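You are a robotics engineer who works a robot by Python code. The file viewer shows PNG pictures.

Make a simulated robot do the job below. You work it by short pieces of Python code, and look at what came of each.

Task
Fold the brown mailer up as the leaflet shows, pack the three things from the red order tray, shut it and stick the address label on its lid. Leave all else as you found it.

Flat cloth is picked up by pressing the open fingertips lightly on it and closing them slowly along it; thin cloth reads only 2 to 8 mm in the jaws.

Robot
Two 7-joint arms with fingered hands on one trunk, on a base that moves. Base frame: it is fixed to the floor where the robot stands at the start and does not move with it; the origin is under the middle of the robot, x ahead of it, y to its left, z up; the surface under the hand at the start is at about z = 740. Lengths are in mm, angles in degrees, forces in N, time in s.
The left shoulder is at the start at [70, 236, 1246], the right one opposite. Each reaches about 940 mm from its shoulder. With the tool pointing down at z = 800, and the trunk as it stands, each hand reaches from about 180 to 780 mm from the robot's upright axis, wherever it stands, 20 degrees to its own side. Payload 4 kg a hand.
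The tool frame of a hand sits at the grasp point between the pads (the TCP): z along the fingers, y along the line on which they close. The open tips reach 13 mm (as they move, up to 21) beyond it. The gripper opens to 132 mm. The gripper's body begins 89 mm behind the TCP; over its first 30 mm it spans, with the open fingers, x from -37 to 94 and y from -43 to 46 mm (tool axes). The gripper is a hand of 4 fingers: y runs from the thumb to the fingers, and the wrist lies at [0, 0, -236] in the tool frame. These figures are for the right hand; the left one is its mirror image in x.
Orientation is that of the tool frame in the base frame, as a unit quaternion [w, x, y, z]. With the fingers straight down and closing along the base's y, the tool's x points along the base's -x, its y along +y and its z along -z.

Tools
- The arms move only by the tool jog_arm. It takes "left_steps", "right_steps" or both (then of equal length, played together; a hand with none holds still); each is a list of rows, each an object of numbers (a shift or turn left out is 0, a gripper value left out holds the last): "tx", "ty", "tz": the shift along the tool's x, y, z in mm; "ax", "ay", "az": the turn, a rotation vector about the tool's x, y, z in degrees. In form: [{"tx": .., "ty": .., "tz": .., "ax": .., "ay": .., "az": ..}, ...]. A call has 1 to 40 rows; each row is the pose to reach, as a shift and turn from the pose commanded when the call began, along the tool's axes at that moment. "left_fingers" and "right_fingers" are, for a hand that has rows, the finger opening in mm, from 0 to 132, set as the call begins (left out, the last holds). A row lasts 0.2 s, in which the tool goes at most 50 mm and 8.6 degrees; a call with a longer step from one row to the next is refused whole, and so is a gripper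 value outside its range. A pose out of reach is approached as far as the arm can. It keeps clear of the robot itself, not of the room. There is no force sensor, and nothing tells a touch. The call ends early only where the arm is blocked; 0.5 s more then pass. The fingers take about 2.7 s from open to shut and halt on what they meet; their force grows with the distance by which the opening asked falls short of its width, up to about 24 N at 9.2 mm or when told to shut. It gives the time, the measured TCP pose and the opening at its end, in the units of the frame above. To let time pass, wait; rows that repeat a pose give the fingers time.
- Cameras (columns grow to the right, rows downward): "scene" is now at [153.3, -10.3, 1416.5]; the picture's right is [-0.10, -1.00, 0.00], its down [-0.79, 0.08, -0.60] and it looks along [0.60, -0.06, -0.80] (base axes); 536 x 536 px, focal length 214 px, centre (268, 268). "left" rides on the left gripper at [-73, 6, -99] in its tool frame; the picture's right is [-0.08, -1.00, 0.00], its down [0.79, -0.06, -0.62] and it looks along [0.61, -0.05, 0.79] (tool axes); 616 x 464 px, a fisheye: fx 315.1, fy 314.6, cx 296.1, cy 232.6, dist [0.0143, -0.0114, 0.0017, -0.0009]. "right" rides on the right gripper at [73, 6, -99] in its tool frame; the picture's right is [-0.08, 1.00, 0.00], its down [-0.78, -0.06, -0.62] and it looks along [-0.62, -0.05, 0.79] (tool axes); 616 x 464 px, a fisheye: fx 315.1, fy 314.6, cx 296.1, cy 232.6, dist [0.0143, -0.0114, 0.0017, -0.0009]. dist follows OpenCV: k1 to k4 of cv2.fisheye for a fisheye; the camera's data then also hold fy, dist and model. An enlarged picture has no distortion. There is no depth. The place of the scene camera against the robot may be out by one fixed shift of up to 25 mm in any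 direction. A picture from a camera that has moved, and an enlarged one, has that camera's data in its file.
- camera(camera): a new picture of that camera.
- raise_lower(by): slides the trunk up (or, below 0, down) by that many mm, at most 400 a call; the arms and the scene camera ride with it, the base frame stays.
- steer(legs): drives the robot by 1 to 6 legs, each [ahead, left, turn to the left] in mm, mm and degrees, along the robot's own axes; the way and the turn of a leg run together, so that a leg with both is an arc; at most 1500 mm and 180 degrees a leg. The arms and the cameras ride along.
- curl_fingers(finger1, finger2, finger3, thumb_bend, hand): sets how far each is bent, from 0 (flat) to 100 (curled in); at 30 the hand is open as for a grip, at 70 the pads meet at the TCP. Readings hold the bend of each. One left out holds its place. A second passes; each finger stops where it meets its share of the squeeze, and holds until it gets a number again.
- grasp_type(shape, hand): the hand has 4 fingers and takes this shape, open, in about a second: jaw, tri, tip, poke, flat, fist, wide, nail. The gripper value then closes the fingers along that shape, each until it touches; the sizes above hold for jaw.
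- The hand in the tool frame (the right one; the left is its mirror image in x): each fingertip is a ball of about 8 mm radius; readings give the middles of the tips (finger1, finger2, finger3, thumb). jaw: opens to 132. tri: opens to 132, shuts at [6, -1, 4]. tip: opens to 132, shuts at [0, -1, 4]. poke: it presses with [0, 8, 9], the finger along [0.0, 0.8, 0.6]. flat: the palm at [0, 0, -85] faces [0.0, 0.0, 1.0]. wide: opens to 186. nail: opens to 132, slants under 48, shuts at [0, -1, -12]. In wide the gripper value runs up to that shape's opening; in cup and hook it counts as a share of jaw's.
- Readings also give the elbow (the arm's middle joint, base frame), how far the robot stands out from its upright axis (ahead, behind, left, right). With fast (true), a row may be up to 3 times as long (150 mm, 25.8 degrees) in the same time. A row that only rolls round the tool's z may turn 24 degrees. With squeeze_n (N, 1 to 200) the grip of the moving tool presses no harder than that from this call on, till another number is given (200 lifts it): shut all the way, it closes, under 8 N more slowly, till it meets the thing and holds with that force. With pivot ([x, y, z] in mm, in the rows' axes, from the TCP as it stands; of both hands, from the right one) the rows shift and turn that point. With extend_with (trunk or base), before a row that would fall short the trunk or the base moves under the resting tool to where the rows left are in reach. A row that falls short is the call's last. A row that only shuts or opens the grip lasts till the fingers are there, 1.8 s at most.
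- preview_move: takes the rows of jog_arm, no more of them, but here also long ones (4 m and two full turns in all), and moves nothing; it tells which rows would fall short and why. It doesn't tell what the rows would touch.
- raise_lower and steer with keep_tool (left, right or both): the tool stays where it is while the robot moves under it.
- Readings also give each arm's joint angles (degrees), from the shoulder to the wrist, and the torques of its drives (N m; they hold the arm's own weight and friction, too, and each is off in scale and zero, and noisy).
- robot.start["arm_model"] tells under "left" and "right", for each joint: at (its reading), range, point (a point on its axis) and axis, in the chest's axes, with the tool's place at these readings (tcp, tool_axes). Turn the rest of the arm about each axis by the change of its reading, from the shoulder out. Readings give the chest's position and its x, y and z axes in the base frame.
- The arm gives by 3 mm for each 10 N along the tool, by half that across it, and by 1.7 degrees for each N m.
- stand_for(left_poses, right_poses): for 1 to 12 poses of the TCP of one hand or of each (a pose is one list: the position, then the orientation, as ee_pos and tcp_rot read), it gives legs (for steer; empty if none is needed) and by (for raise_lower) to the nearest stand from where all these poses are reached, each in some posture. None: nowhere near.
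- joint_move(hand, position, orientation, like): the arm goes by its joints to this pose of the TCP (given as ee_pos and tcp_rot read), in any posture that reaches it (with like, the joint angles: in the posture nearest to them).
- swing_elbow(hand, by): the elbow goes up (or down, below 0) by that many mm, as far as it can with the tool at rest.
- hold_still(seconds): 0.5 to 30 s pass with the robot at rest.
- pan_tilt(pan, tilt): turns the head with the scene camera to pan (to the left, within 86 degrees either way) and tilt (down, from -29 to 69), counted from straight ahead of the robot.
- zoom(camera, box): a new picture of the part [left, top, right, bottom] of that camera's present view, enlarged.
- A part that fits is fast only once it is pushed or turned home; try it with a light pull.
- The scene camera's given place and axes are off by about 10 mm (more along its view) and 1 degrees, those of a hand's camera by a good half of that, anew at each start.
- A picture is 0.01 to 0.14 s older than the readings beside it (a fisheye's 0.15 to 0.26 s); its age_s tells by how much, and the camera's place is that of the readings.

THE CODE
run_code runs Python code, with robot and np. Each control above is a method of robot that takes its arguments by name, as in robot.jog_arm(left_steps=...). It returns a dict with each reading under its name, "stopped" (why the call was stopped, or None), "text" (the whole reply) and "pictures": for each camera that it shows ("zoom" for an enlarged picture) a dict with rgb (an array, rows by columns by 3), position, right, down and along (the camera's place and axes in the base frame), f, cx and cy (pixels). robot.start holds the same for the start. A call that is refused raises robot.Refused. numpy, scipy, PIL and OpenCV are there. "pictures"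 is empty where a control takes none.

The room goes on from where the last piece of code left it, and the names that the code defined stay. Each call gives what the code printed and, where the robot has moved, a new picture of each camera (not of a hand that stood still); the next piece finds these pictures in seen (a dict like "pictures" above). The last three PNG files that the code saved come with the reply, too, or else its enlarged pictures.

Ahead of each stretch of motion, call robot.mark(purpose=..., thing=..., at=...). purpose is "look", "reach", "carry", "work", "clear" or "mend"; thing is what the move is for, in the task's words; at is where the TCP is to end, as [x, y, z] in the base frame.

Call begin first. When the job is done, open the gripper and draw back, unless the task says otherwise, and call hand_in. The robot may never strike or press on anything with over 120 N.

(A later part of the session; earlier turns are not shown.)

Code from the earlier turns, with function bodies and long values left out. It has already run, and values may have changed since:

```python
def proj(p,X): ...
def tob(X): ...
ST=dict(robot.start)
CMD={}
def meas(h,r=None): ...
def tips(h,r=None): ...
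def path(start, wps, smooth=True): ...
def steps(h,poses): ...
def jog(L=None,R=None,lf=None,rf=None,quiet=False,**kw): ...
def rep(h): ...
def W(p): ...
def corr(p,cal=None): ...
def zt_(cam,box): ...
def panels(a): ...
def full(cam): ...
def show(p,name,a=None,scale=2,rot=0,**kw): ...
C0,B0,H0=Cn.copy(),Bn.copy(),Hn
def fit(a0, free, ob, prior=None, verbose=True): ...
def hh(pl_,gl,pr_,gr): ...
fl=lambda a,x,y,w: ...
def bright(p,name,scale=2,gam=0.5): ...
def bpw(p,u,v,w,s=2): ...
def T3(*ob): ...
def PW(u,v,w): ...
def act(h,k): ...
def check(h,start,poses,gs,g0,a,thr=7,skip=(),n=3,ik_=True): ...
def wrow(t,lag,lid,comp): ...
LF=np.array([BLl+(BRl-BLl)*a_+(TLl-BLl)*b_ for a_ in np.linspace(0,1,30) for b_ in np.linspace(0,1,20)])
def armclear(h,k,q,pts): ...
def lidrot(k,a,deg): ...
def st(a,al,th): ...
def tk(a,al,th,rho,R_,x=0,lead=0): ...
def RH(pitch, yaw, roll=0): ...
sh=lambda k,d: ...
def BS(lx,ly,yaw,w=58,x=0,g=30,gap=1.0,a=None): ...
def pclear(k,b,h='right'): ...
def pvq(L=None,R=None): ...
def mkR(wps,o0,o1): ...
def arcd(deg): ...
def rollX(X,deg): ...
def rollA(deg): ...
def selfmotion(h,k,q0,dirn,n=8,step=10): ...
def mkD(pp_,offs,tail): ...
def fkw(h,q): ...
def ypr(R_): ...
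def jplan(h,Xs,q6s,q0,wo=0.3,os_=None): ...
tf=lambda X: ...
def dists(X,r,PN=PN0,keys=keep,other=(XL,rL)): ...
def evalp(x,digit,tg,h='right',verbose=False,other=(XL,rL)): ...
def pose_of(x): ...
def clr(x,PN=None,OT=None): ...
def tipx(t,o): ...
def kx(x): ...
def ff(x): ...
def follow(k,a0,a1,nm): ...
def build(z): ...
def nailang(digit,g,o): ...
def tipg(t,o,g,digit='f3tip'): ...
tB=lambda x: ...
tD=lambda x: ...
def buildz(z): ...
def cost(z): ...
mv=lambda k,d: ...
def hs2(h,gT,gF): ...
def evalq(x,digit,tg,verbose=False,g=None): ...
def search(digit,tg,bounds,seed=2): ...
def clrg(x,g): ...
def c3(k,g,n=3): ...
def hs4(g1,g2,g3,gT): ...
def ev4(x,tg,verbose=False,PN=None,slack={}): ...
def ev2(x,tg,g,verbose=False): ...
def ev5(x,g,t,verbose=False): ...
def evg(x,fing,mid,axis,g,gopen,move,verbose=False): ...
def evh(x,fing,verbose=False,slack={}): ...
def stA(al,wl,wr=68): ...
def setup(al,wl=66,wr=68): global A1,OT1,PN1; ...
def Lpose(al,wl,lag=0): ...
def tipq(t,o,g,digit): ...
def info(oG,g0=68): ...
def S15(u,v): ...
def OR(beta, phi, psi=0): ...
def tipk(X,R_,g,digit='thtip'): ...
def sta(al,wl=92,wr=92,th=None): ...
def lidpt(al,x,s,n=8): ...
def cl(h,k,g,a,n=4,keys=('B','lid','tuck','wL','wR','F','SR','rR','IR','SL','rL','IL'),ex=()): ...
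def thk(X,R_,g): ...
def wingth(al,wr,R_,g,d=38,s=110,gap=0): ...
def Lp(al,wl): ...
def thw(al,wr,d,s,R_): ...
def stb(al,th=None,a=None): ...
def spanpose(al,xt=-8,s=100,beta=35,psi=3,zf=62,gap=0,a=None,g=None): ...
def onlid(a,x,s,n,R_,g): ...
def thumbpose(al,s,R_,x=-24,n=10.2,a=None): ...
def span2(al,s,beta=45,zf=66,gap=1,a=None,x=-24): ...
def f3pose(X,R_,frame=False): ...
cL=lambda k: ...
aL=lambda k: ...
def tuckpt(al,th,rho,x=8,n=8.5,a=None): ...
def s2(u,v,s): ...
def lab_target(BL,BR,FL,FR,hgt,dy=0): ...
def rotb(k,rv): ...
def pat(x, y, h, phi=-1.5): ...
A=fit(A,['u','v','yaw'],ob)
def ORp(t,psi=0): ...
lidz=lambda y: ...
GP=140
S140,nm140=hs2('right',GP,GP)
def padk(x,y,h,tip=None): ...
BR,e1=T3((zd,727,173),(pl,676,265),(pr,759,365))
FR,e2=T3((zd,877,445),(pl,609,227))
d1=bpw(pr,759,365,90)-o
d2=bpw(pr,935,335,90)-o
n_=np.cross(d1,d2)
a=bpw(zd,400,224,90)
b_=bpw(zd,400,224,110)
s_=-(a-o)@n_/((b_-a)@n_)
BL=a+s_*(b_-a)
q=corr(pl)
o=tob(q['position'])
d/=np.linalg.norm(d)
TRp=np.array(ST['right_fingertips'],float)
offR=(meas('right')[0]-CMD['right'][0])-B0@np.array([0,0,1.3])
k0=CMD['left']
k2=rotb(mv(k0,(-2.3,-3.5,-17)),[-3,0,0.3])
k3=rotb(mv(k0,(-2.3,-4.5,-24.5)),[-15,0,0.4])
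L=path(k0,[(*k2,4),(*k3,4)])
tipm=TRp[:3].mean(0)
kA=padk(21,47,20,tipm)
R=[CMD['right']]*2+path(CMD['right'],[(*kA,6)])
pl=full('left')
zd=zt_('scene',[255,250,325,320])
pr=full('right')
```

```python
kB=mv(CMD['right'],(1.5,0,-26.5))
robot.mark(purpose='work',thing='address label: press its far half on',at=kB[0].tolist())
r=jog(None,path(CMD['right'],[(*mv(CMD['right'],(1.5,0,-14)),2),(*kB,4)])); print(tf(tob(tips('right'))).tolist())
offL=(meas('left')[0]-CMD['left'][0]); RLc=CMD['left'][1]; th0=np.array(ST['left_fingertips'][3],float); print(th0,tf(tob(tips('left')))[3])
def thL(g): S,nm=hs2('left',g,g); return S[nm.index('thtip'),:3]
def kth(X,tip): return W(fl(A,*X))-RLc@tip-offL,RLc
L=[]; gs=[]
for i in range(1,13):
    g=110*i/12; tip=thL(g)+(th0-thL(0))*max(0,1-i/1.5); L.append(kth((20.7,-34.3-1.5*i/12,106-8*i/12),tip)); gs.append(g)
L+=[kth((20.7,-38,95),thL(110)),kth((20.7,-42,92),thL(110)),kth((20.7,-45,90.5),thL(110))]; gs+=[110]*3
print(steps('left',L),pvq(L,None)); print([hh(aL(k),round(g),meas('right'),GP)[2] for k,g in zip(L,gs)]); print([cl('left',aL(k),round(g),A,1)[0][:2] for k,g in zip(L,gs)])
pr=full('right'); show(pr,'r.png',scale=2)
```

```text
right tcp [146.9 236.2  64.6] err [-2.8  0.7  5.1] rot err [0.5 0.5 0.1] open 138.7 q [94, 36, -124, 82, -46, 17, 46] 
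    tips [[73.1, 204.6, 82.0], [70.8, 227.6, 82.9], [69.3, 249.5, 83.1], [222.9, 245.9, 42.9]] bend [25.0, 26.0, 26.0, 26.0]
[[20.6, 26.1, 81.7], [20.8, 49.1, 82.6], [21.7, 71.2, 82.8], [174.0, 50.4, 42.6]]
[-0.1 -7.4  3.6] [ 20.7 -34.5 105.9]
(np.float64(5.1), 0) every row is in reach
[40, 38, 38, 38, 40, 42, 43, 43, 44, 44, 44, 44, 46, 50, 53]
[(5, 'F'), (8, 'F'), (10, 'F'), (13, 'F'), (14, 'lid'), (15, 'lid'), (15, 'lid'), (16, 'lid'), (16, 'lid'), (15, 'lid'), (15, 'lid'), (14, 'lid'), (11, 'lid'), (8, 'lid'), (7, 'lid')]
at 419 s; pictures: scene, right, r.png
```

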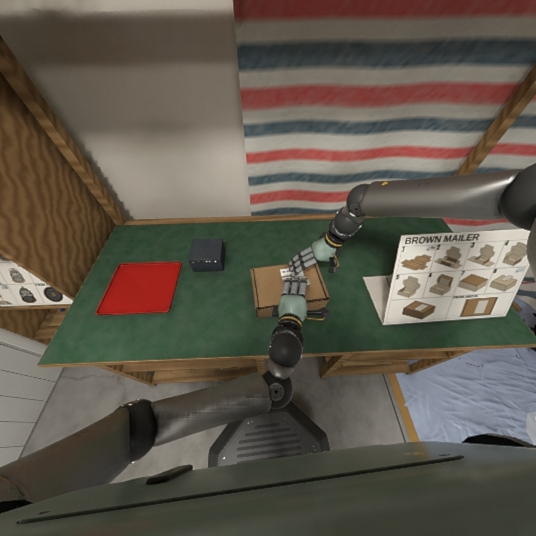

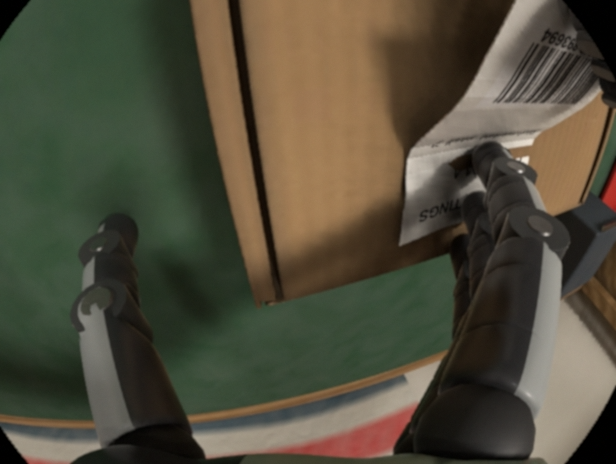

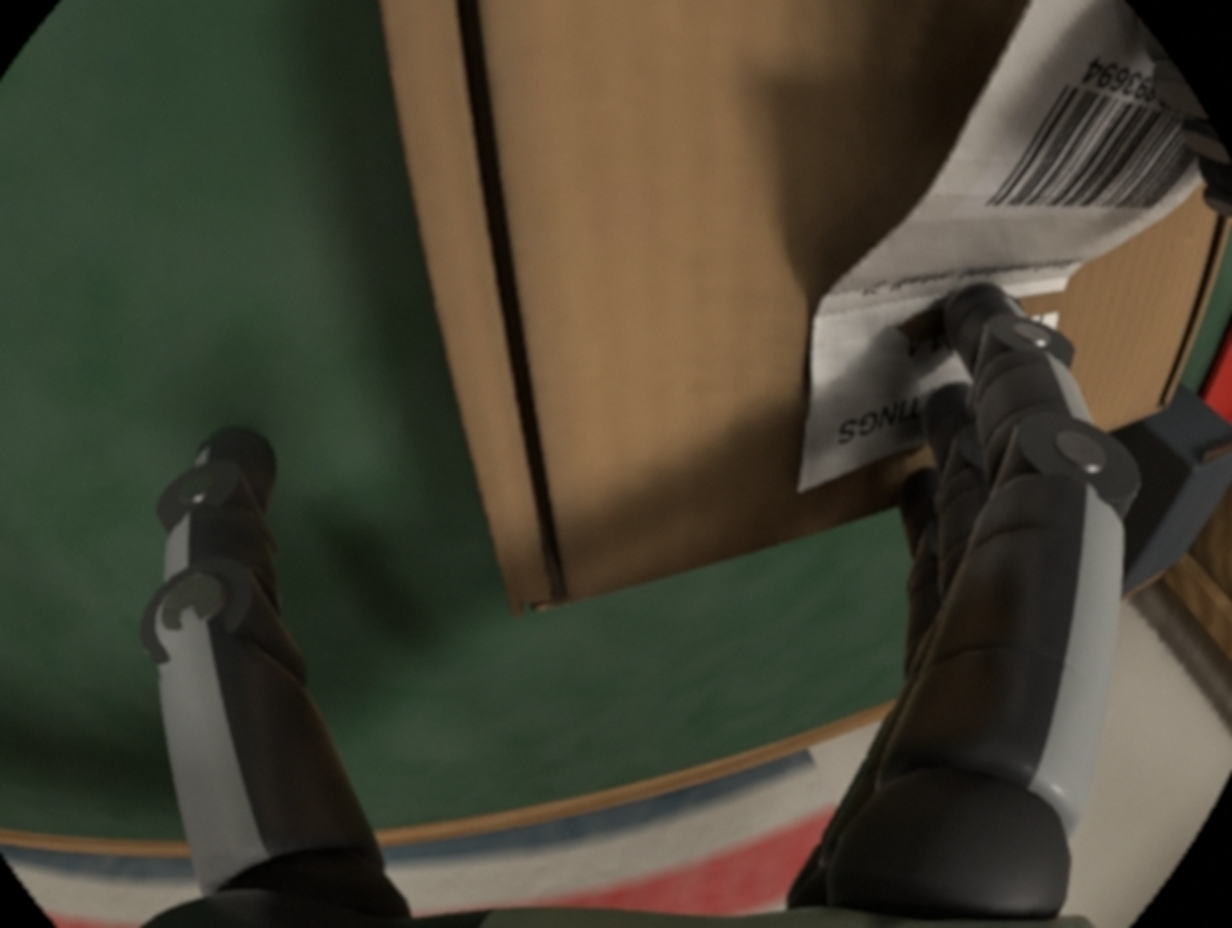

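```python
zd=zt_('scene',[255,250,325,320]); show(zd,'disp.png',scale=2)
zz=zt_('left',[230,70,400,330]); bright(zz,'z.png',scale=1.6,gam=0.6)
print('BR',tf(bpw(pr,798,490,78.8)),'kink',tf(bpw(pr,815,315,78.8)),'corner',tf(bpw(pr,516,613,77)))
```

```text
BR [56.8 61.6 78.5] kink [59.1 20.8 78.5] corner [119.1  78.8  76.7]
at 419 s; pictures: disp.png, z.png
```

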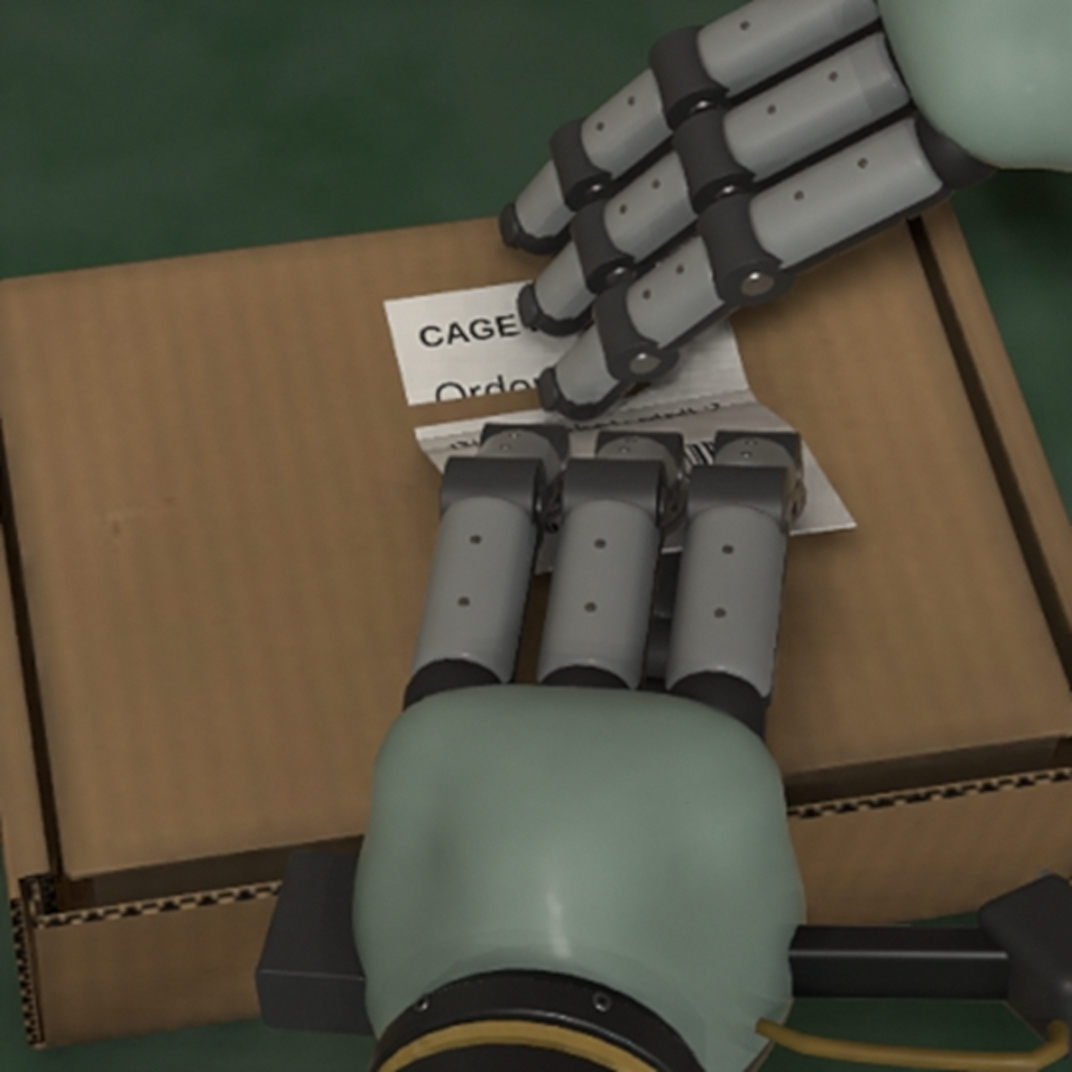

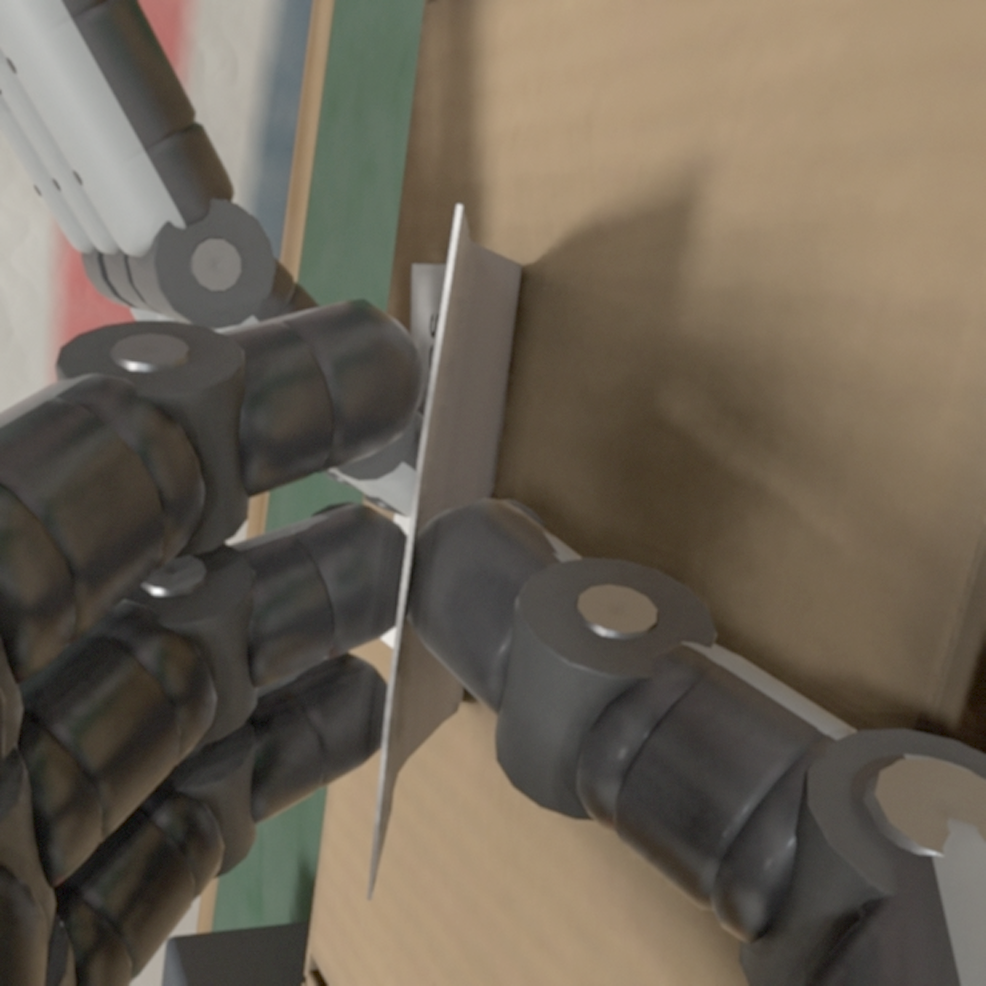

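```python
robot.mark(purpose='clear',thing='address label: let go of its front edge',at=L[-1][0].tolist())
r=jog(L,None,lf=110,squeeze_n=200)
print(tf(tob(tips('left')))[3]); rep('right')
pl=full('left'); show(pl,'l.png',scale=2)
zd=zt_('scene',[255,250,325,320]); show(zd,'disp.png',scale=2)
pr=full('right'); show(pr,'r.png',scale=2)
```

```text
left tcp [ 72.3 153.9 152.6] err [-4.   3.6 -1.2] rot err [-0.1  0.2 -0.1] open 111.9 q [20, 8, -82, 104, 62, -41, 14] 
    tips [[88.9, 176.4, 212.9], [67.0, 181.6, 209.4], [45.8, 186.1, 203.7], [80.0, 133.9, 90.7]] bend [37.0, 37.0, 37.0, 36.0]
[ 19.5 -45.   90.4]
right tcp [145.2 238.   65.4] err [-4.5  2.5  5.9] rot err [0.5 0.5 0.1] open 140.4 q [94, 36, -124, 82, -46, 17, 46] 
    tips [[72.2, 206.6, 83.0], [70.5, 228.8, 84.4], [67.6, 251.3, 83.9], [221.2, 247.7, 43.7]] bend [26.0, 27.0, 26.0, 25.0]
at 423 s; pictures: scene, left, l.png, disp.png, r.png
```

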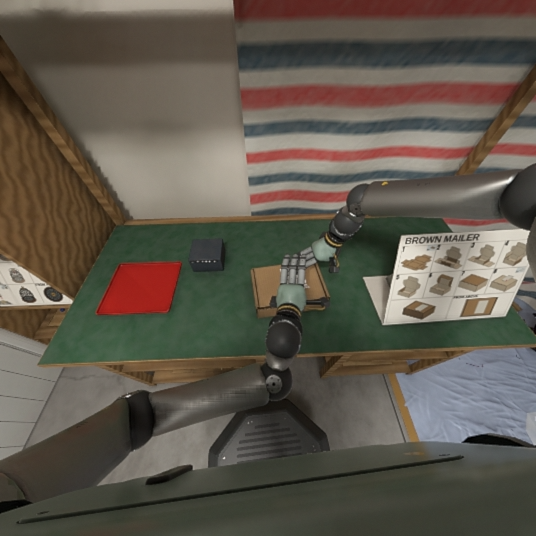

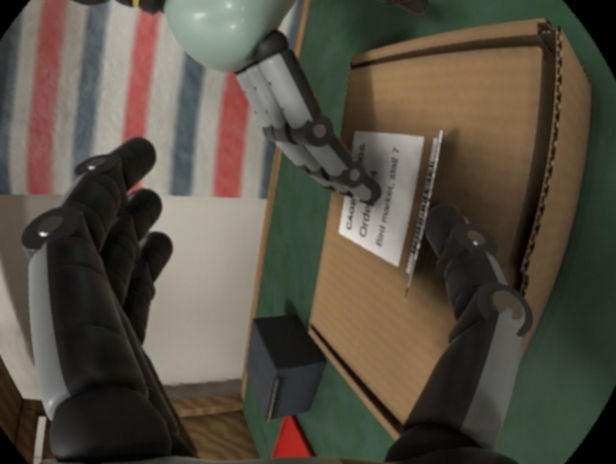

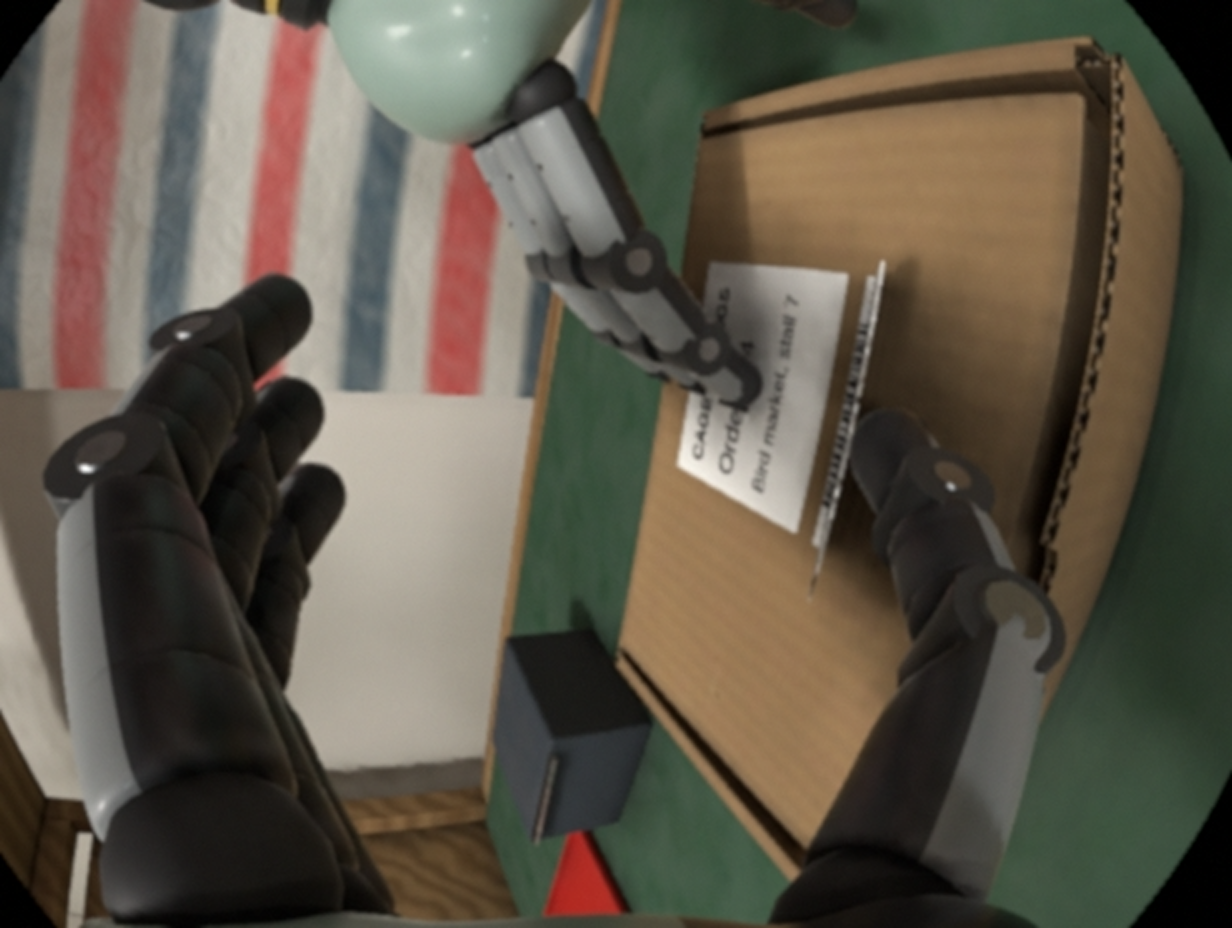

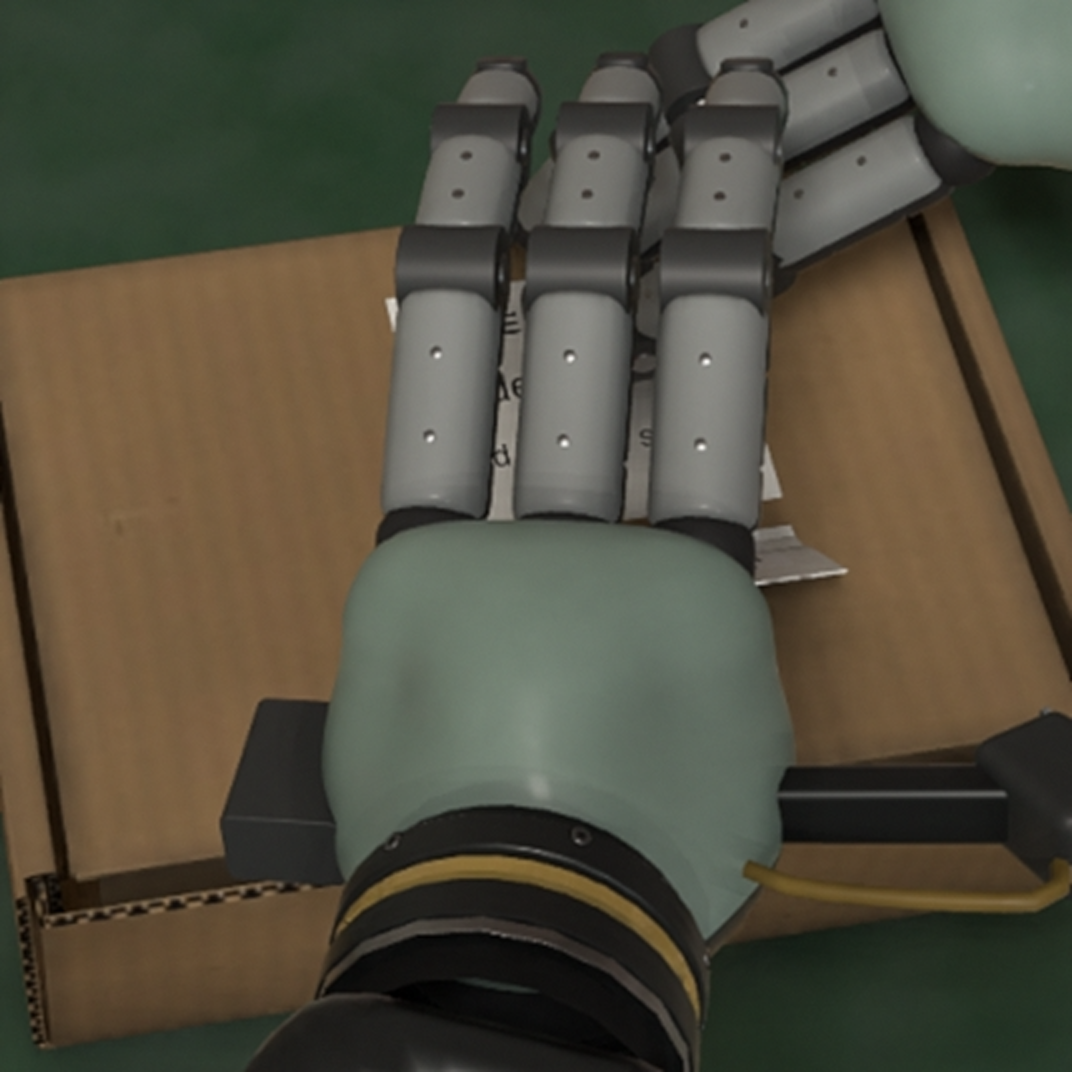

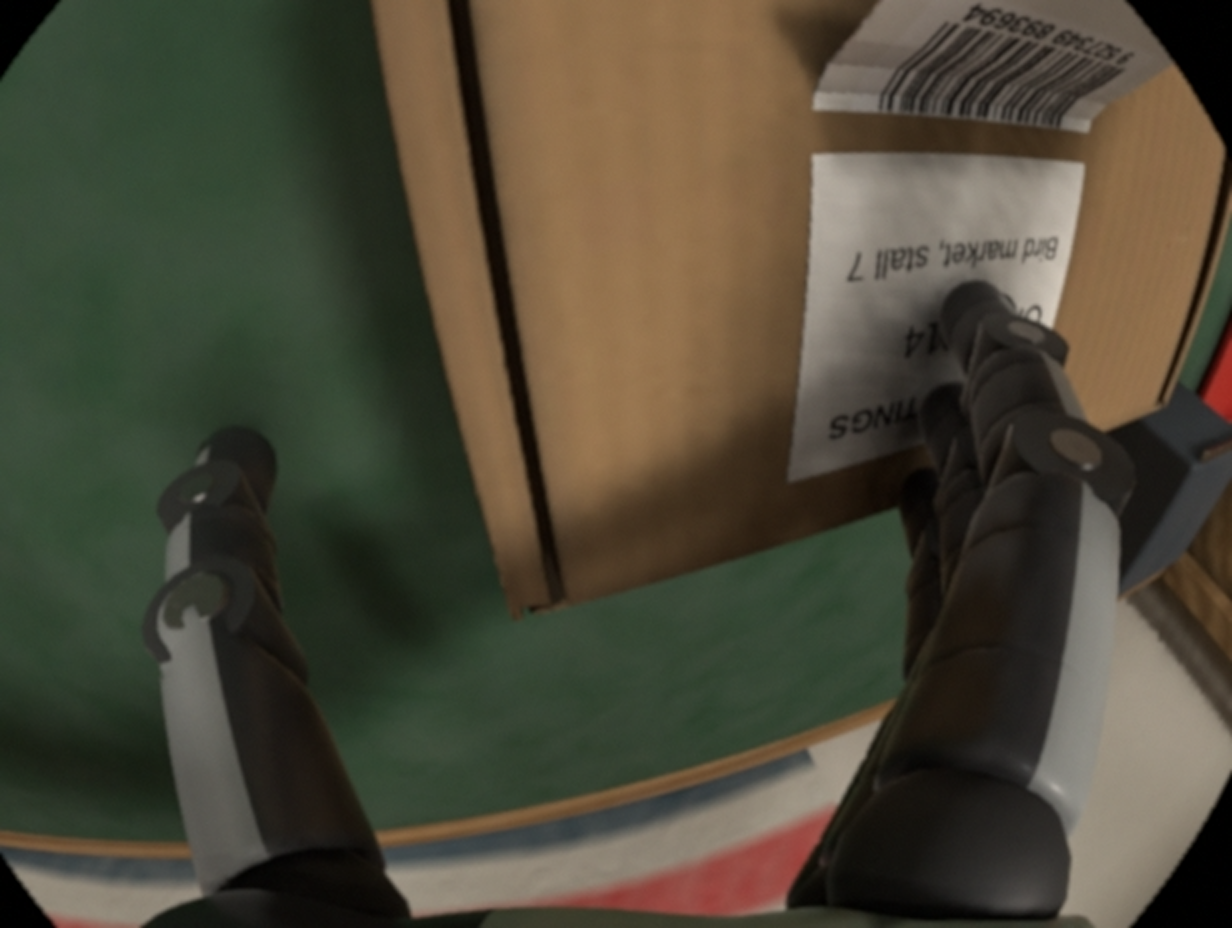

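```python
k0=CMD['left']; L=path(k0,[(*mv(k0,(0,-5,-2)),2),(*mv(k0,(0,-13,-3)),4)])
robot.mark(purpose='clear',thing='address label: peel the thumb off it',at=L[-1][0].tolist())
r=jog(L,None)
print(tf(tob(tips('left')))[3]); rep('right')
pl=full('left'); show(pl,'l.png',scale=2)
pr=full('right'); show(pr,'r.png',scale=2)
```

```text
left tcp [ 74.5 139.2 149.4] err [-3.3  1.7 -1.4] rot err [-0.1  0.2 -0.1] open 111.9 q [19, 7, -83, 105, 64, -40, 12] 
    tips [[91.1, 161.6, 209.7], [69.2, 166.9, 206.2], [47.9, 171.4, 200.5], [82.2, 119.1, 87.5]] bend [37.0, 37.0, 37.0, 36.0]
[ 20.  -59.9  87.2]
right tcp [145.2 238.   65.5] err [-4.5  2.5  6. ] rot err [0.4 0.7 0.1] open 140.6 q [94, 36, -124, 82, -46, 17, 46] 
    tips [[72.3, 206.6, 83.3], [69.9, 229.5, 83.2], [67.7, 251.4, 84.2], [221.1, 247.7, 43.6]] bend [27.0, 27.0, 27.0, 25.0]
at 424 s; pictures: scene, left, l.png, r.png
```

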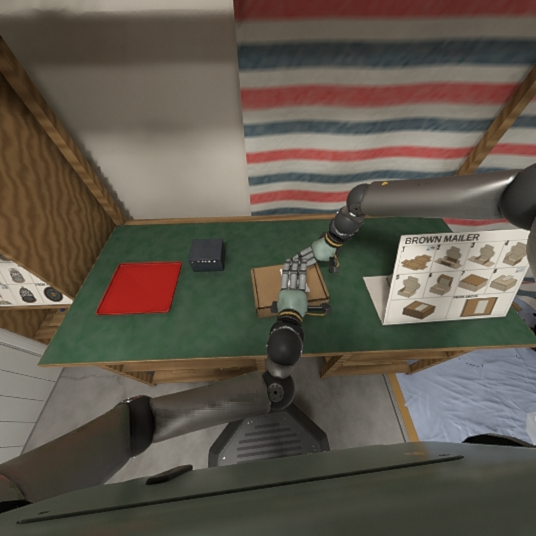

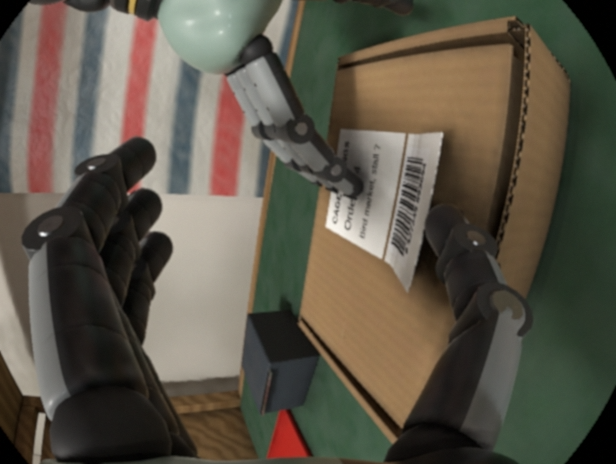

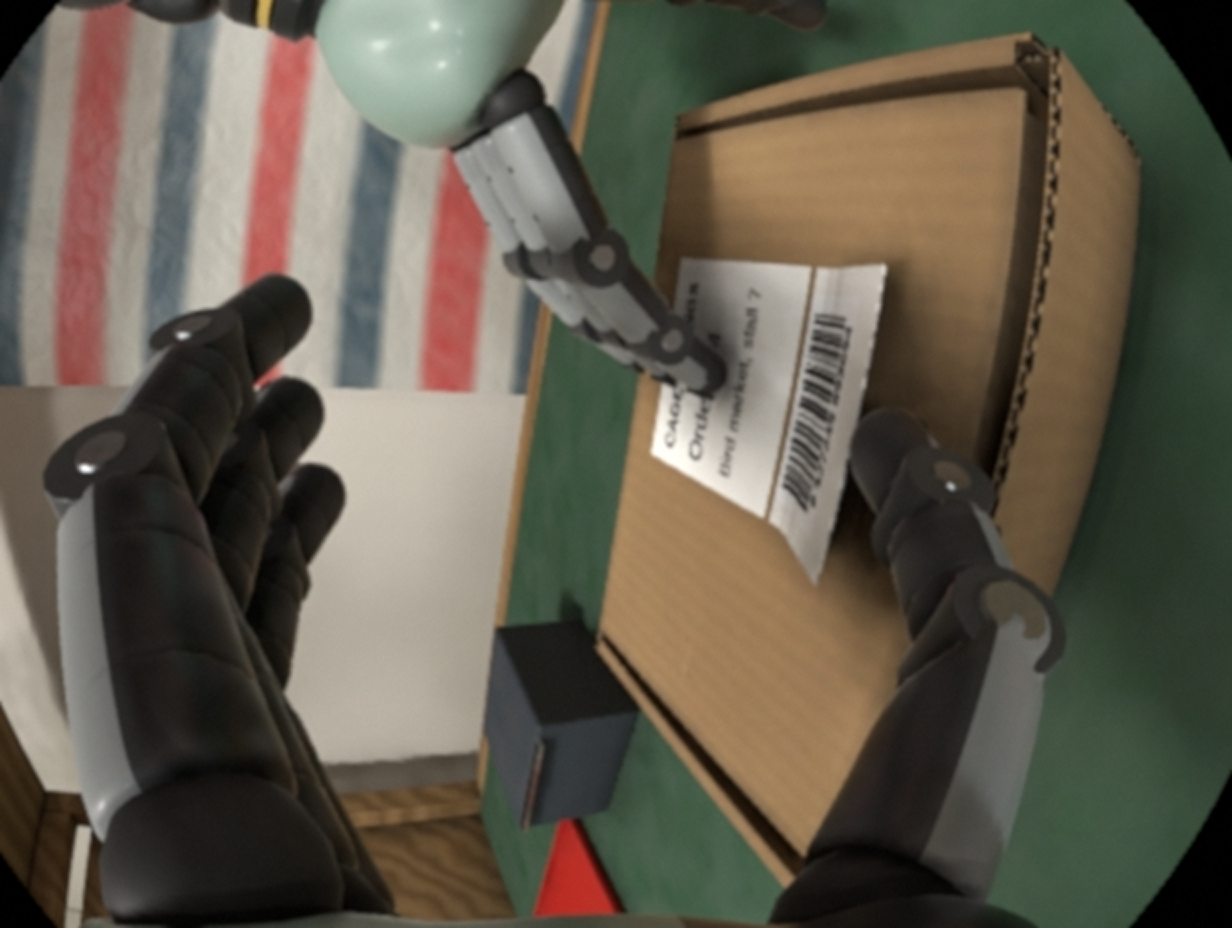

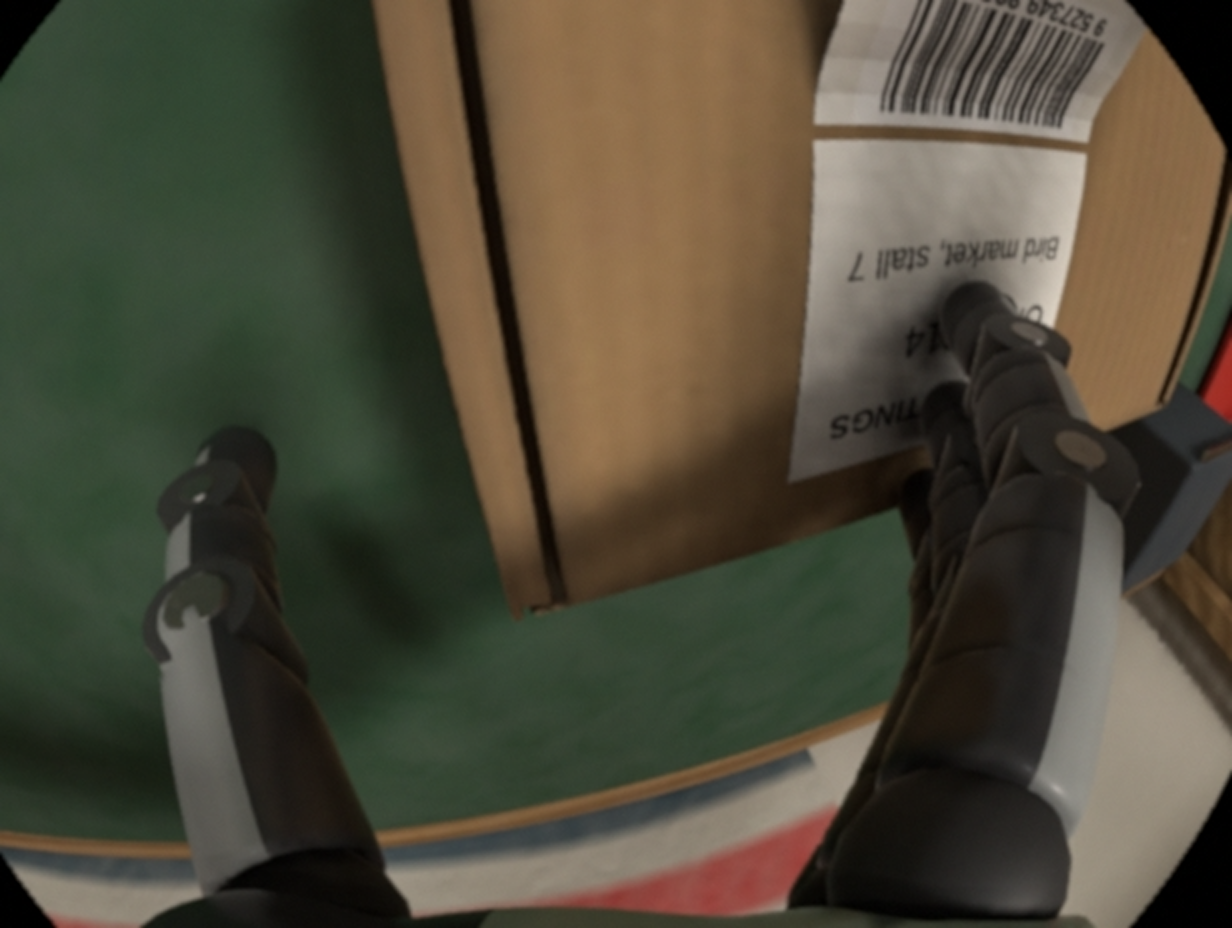

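```python
k0=CMD['left']; k1=mv(k0,(0,-16,3)); k2=mv(k0,(-12,-55,14)); k3=(W((-130,70,190)),RH(19,-22,260))
L=path(k0,[(*k1,3),(*k2,2),(*k3,7)]); t=pvq(L,None); print(t,steps('left',L),[cl('left',aL(k),112,A,1)[0][0] for k in L]); assert 'every row' in t
robot.mark(purpose='clear',thing='address label',at=L[-1][0].tolist())
r=jog(L,None)
pr=full('right'); show(pr,'r.png',scale=2)
zd=zt_('scene',[255,250,325,320]); show(zd,'disp.png',scale=2)
```

```text
every row is in reach (np.float64(47.3), np.float64(1.0)) [4, 5, 6, 12, 30, 42, 51, 56, 49, 40, 47, 76]
left tcp [-136.1   72.2  189.3] err [-6.1  2.2 -0.7] rot err [-0.   0.2 -0.1] open 111.9 q [15, 54, -79, 139, 48, -36, 28] 
    tips [[-114.8, 92.7, 248.9], [-136.1, 100.5, 246.1], [-156.8, 107.5, 241.1], [-132.4, 52.0, 127.2]] bend [37.0, 37.0, 37.0, 36.0]
at 427 s; pictures: scene, left, r.png, disp.png
```

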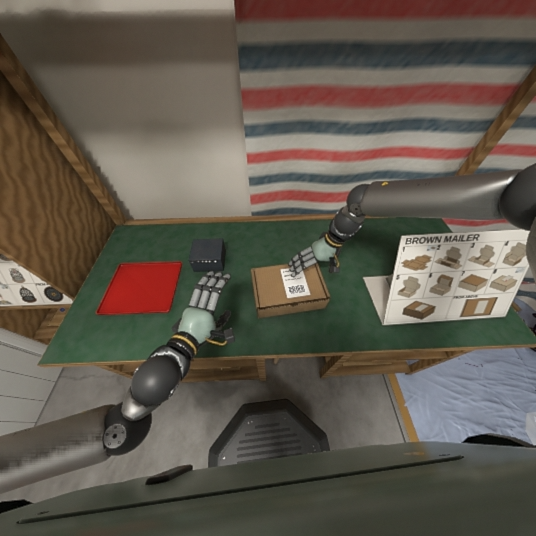

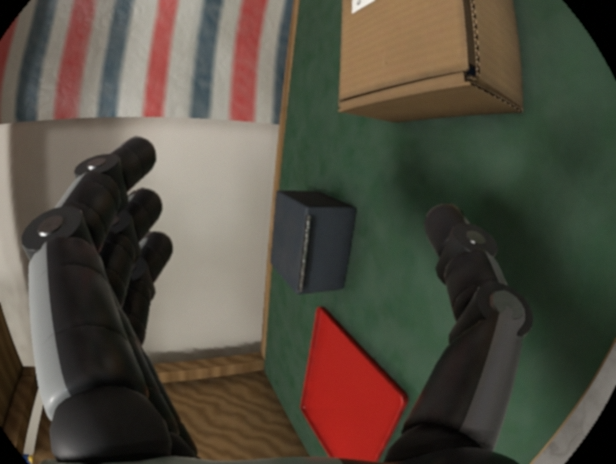

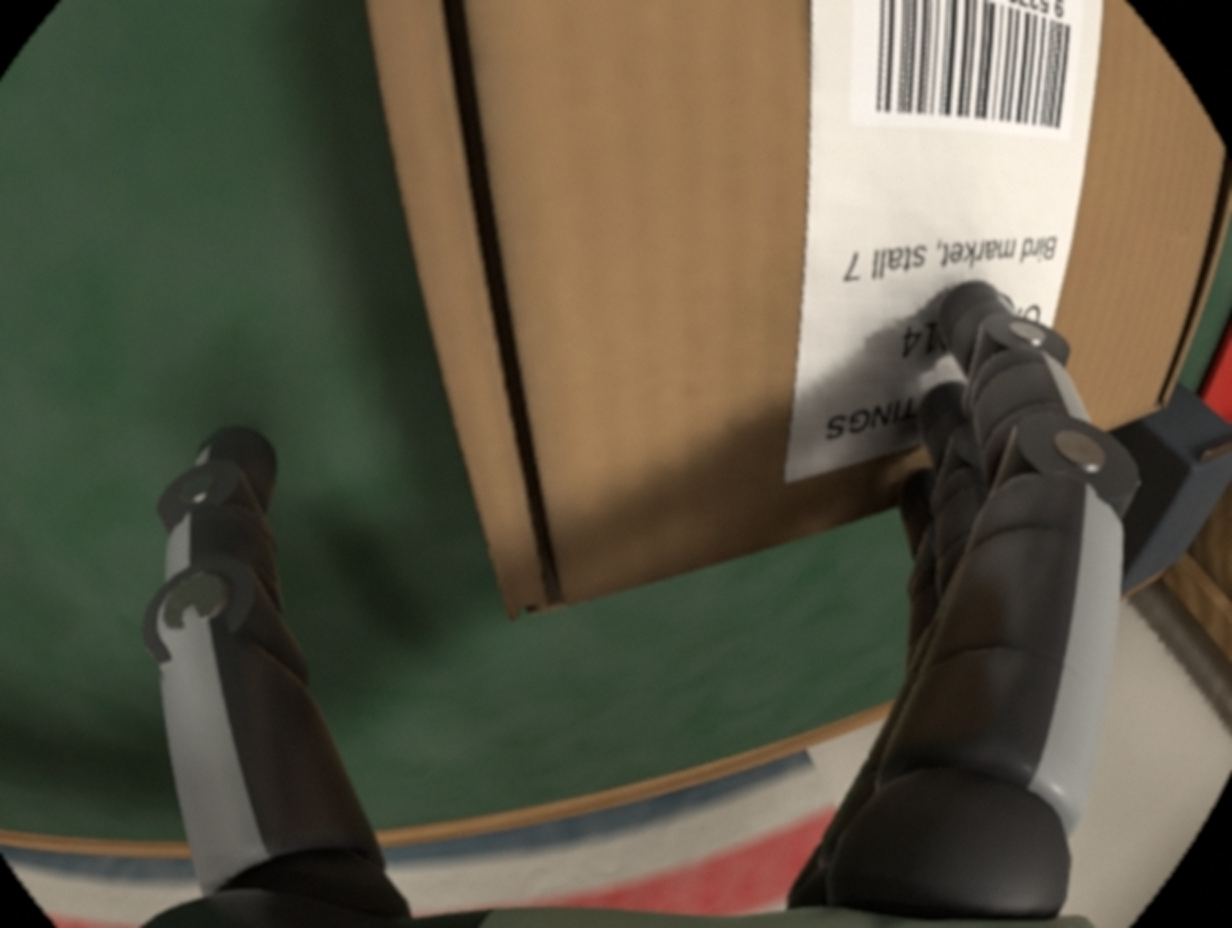

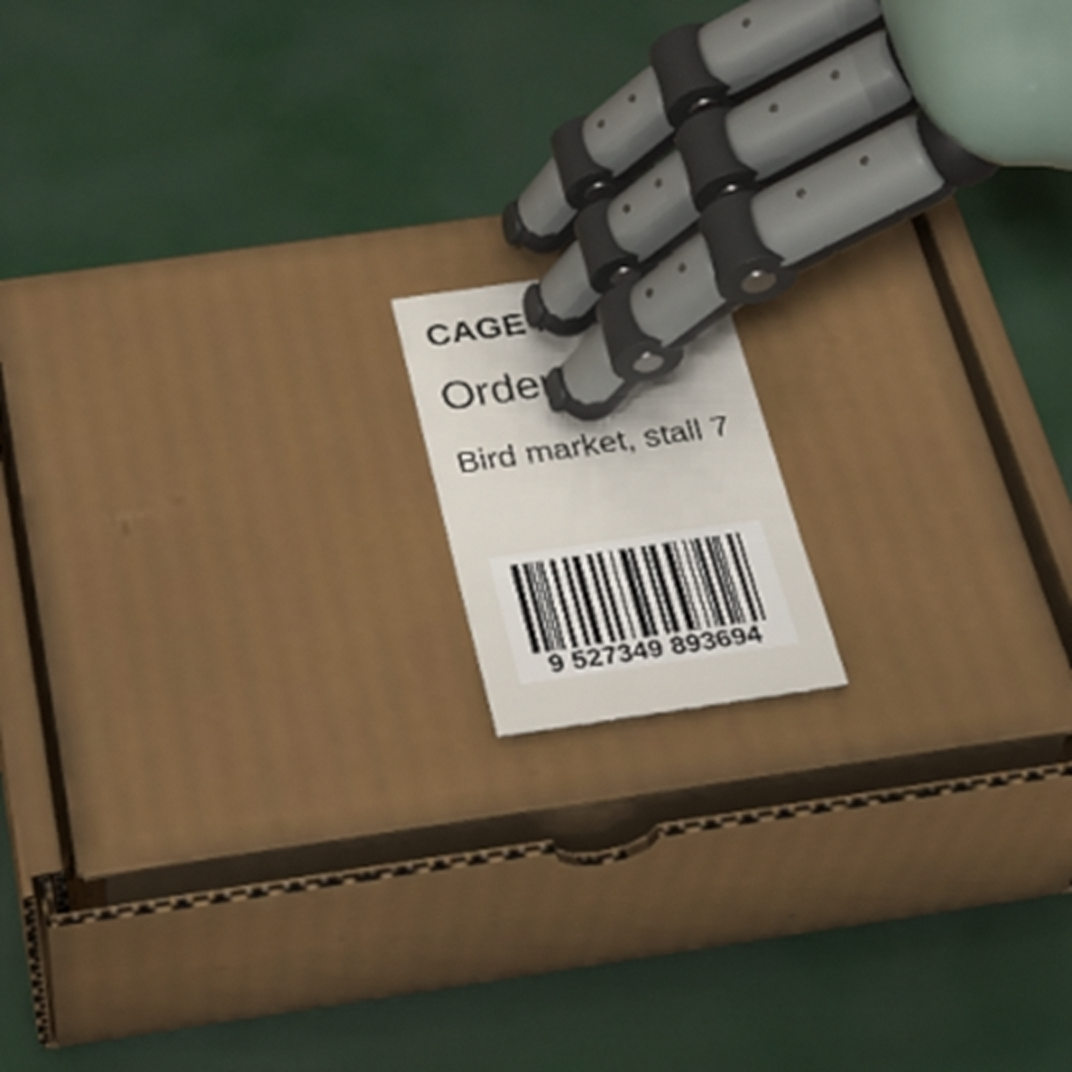

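```python
zs=zt_('scene',[245,255,335,325]); show(zs,'s.png',scale=2)
ob=[(zd,2,'F',-114.5,-150.5,52,920),(zd,2,'floor',-114.5,-76,55,1046),(zd,2,'lid',-107,300,77,875),(zd,2,'F',-10,-150.5,553,848),(zd,2,'F',10,-150.5,660,830),(pr,2,'B',114.5,151,527,609)]
A=fit(A,['u','v','yaw'],ob); AF=dict(A); Tb=panels(A)['floor'][0][:3,:3]
print('BL',tf(bpw(zd,391,299,78.6)),'FL',tf(bpw(zd,498,736,75.8)),'FR',tf(bpw(zd,848,684,75.8)),'BR',tf(bpw(pr,785,482,78.6)))
RP=ORp(15); offR=B0@np.array([-3,0.3,2.0])
pts=[(-8,29),(11,29),(30,29),(49,29),(49,-25),(30,-25),(11,-25),(-8,-25)]
R=[]; prev=(21,48)
for x,y in pts:
    R+=[padk(prev[0],prev[1],5,tipm),padk((prev[0]+2*x)/3,(prev[1]+2*y)/3,10,tipm),padk(x,y,4,tipm),padk(x,y,-9,tipm),padk(x,y,-9,tipm)]; prev=(x,y)
qr=ST['right_joint angles']; cs=[]
for k in R[3::5]:
    qr,c1,c2,_,_=armclear('right',k,qr,LF); cs.append((c1,c2,cl('right',(k[0]+offR,k[1]),GP,A,1,ex=[n for n in nm140 if n[0]=='f' and n[-1] in 'p0'])[0]))
print(len(R),steps('right',R),cs,pvq(None,R),tf(tob(CMD['right'][0])),tf(tob(padk(21,48,-8,tipm)[0])))
```

```text
{'u': 56.1, 'v': 176.7, 'yaw': 6.7} res [0.4, 1.4, 0.7, 0.8, 1.9, 1.5]
BL [-17.4  58.4  78.3] FL [-16.3 -54.9  75.5] FR [ 59.4 -54.5  75.5] BR [58.3 59.7 78.3]
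40 (np.float64(36.2), np.float64(0.3)) [(88, 122, (10, 'SR', 'th1')), (75, 103, (11, 'lid', 'f31')), (61, 85, (11, 'lid', 'f31')), (48, 68, (11, 'lid', 'f31')), (55, 63, (11, 'lid', 'f31')), (69, 81, (11, 'lid', 'f31')), (82, 100, (11, 'lid', 'f31')), (95, 118, (10, 'SR', 'th1'))] every row is in reach [99.9 47.5 59.2] [99.6 48.  58.3]
at 427 s; pictures: scene, s.png
```

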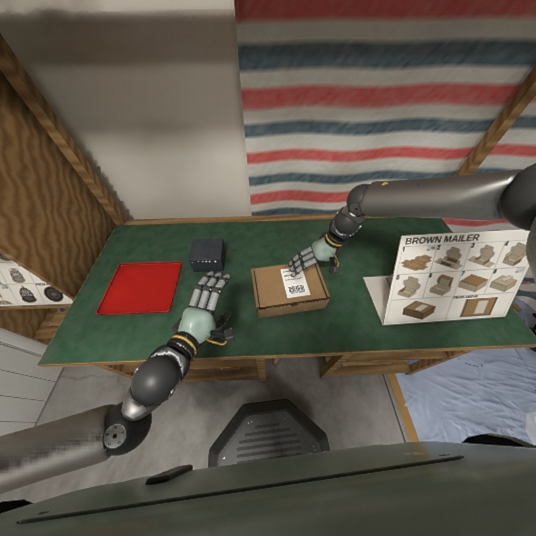

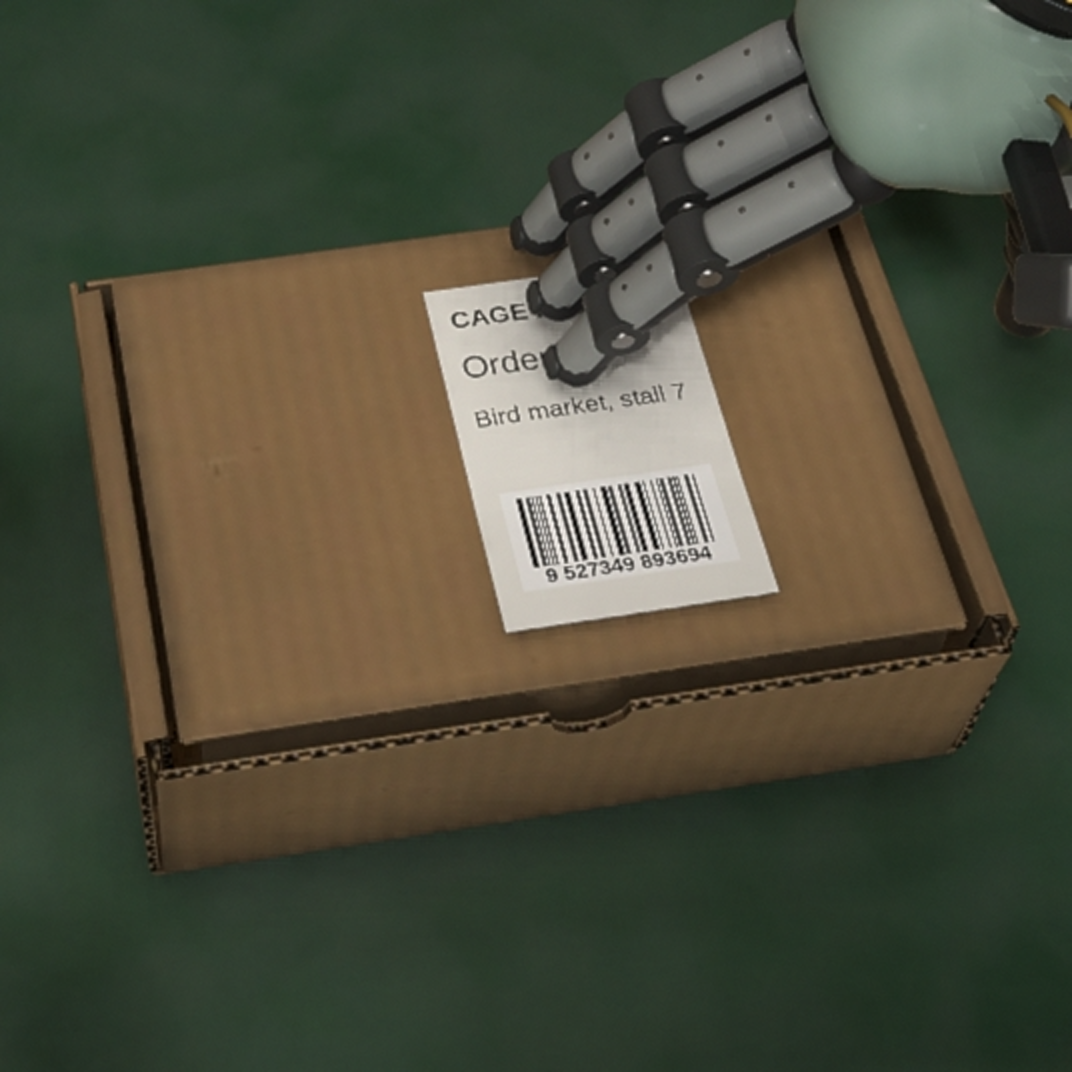

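```python
Rall=R
robot.mark(purpose='work',thing='address label: press it down all over',at=Rall[24][0].tolist())
r=jog(None,Rall[:25]); print(tf(tob(tips('right'))).tolist())
zs=zt_('scene',[245,255,335,325]); show(zs,'s.png',A,scale=2,names=['lid','F'])
zz=zt_('left',[330,0,530,130]); bright(zz,'z.png',scale=1.4,gam=0.7)
```

```text
right tcp [183.7 166.5  60.5] err [-2.1 -0.3  4.9] rot err [0.5 0.7 0.5] open 140.4 q [94, 49, -122, 97, -48, 8, 45] 
    tips [[110.6, 133.8, 78.4], [108.2, 156.8, 79.2], [104.9, 179.1, 80.1], [259.5, 177.1, 38.6]] bend [25.0, 25.0, 25.0, 24.0]
[[49.1, -49.0, 78.1], [49.4, -25.9, 78.9], [48.8, -3.3, 79.8], [202.0, -23.3, 38.3]]
at 433 s; pictures: scene, right, s.png, z.png
```

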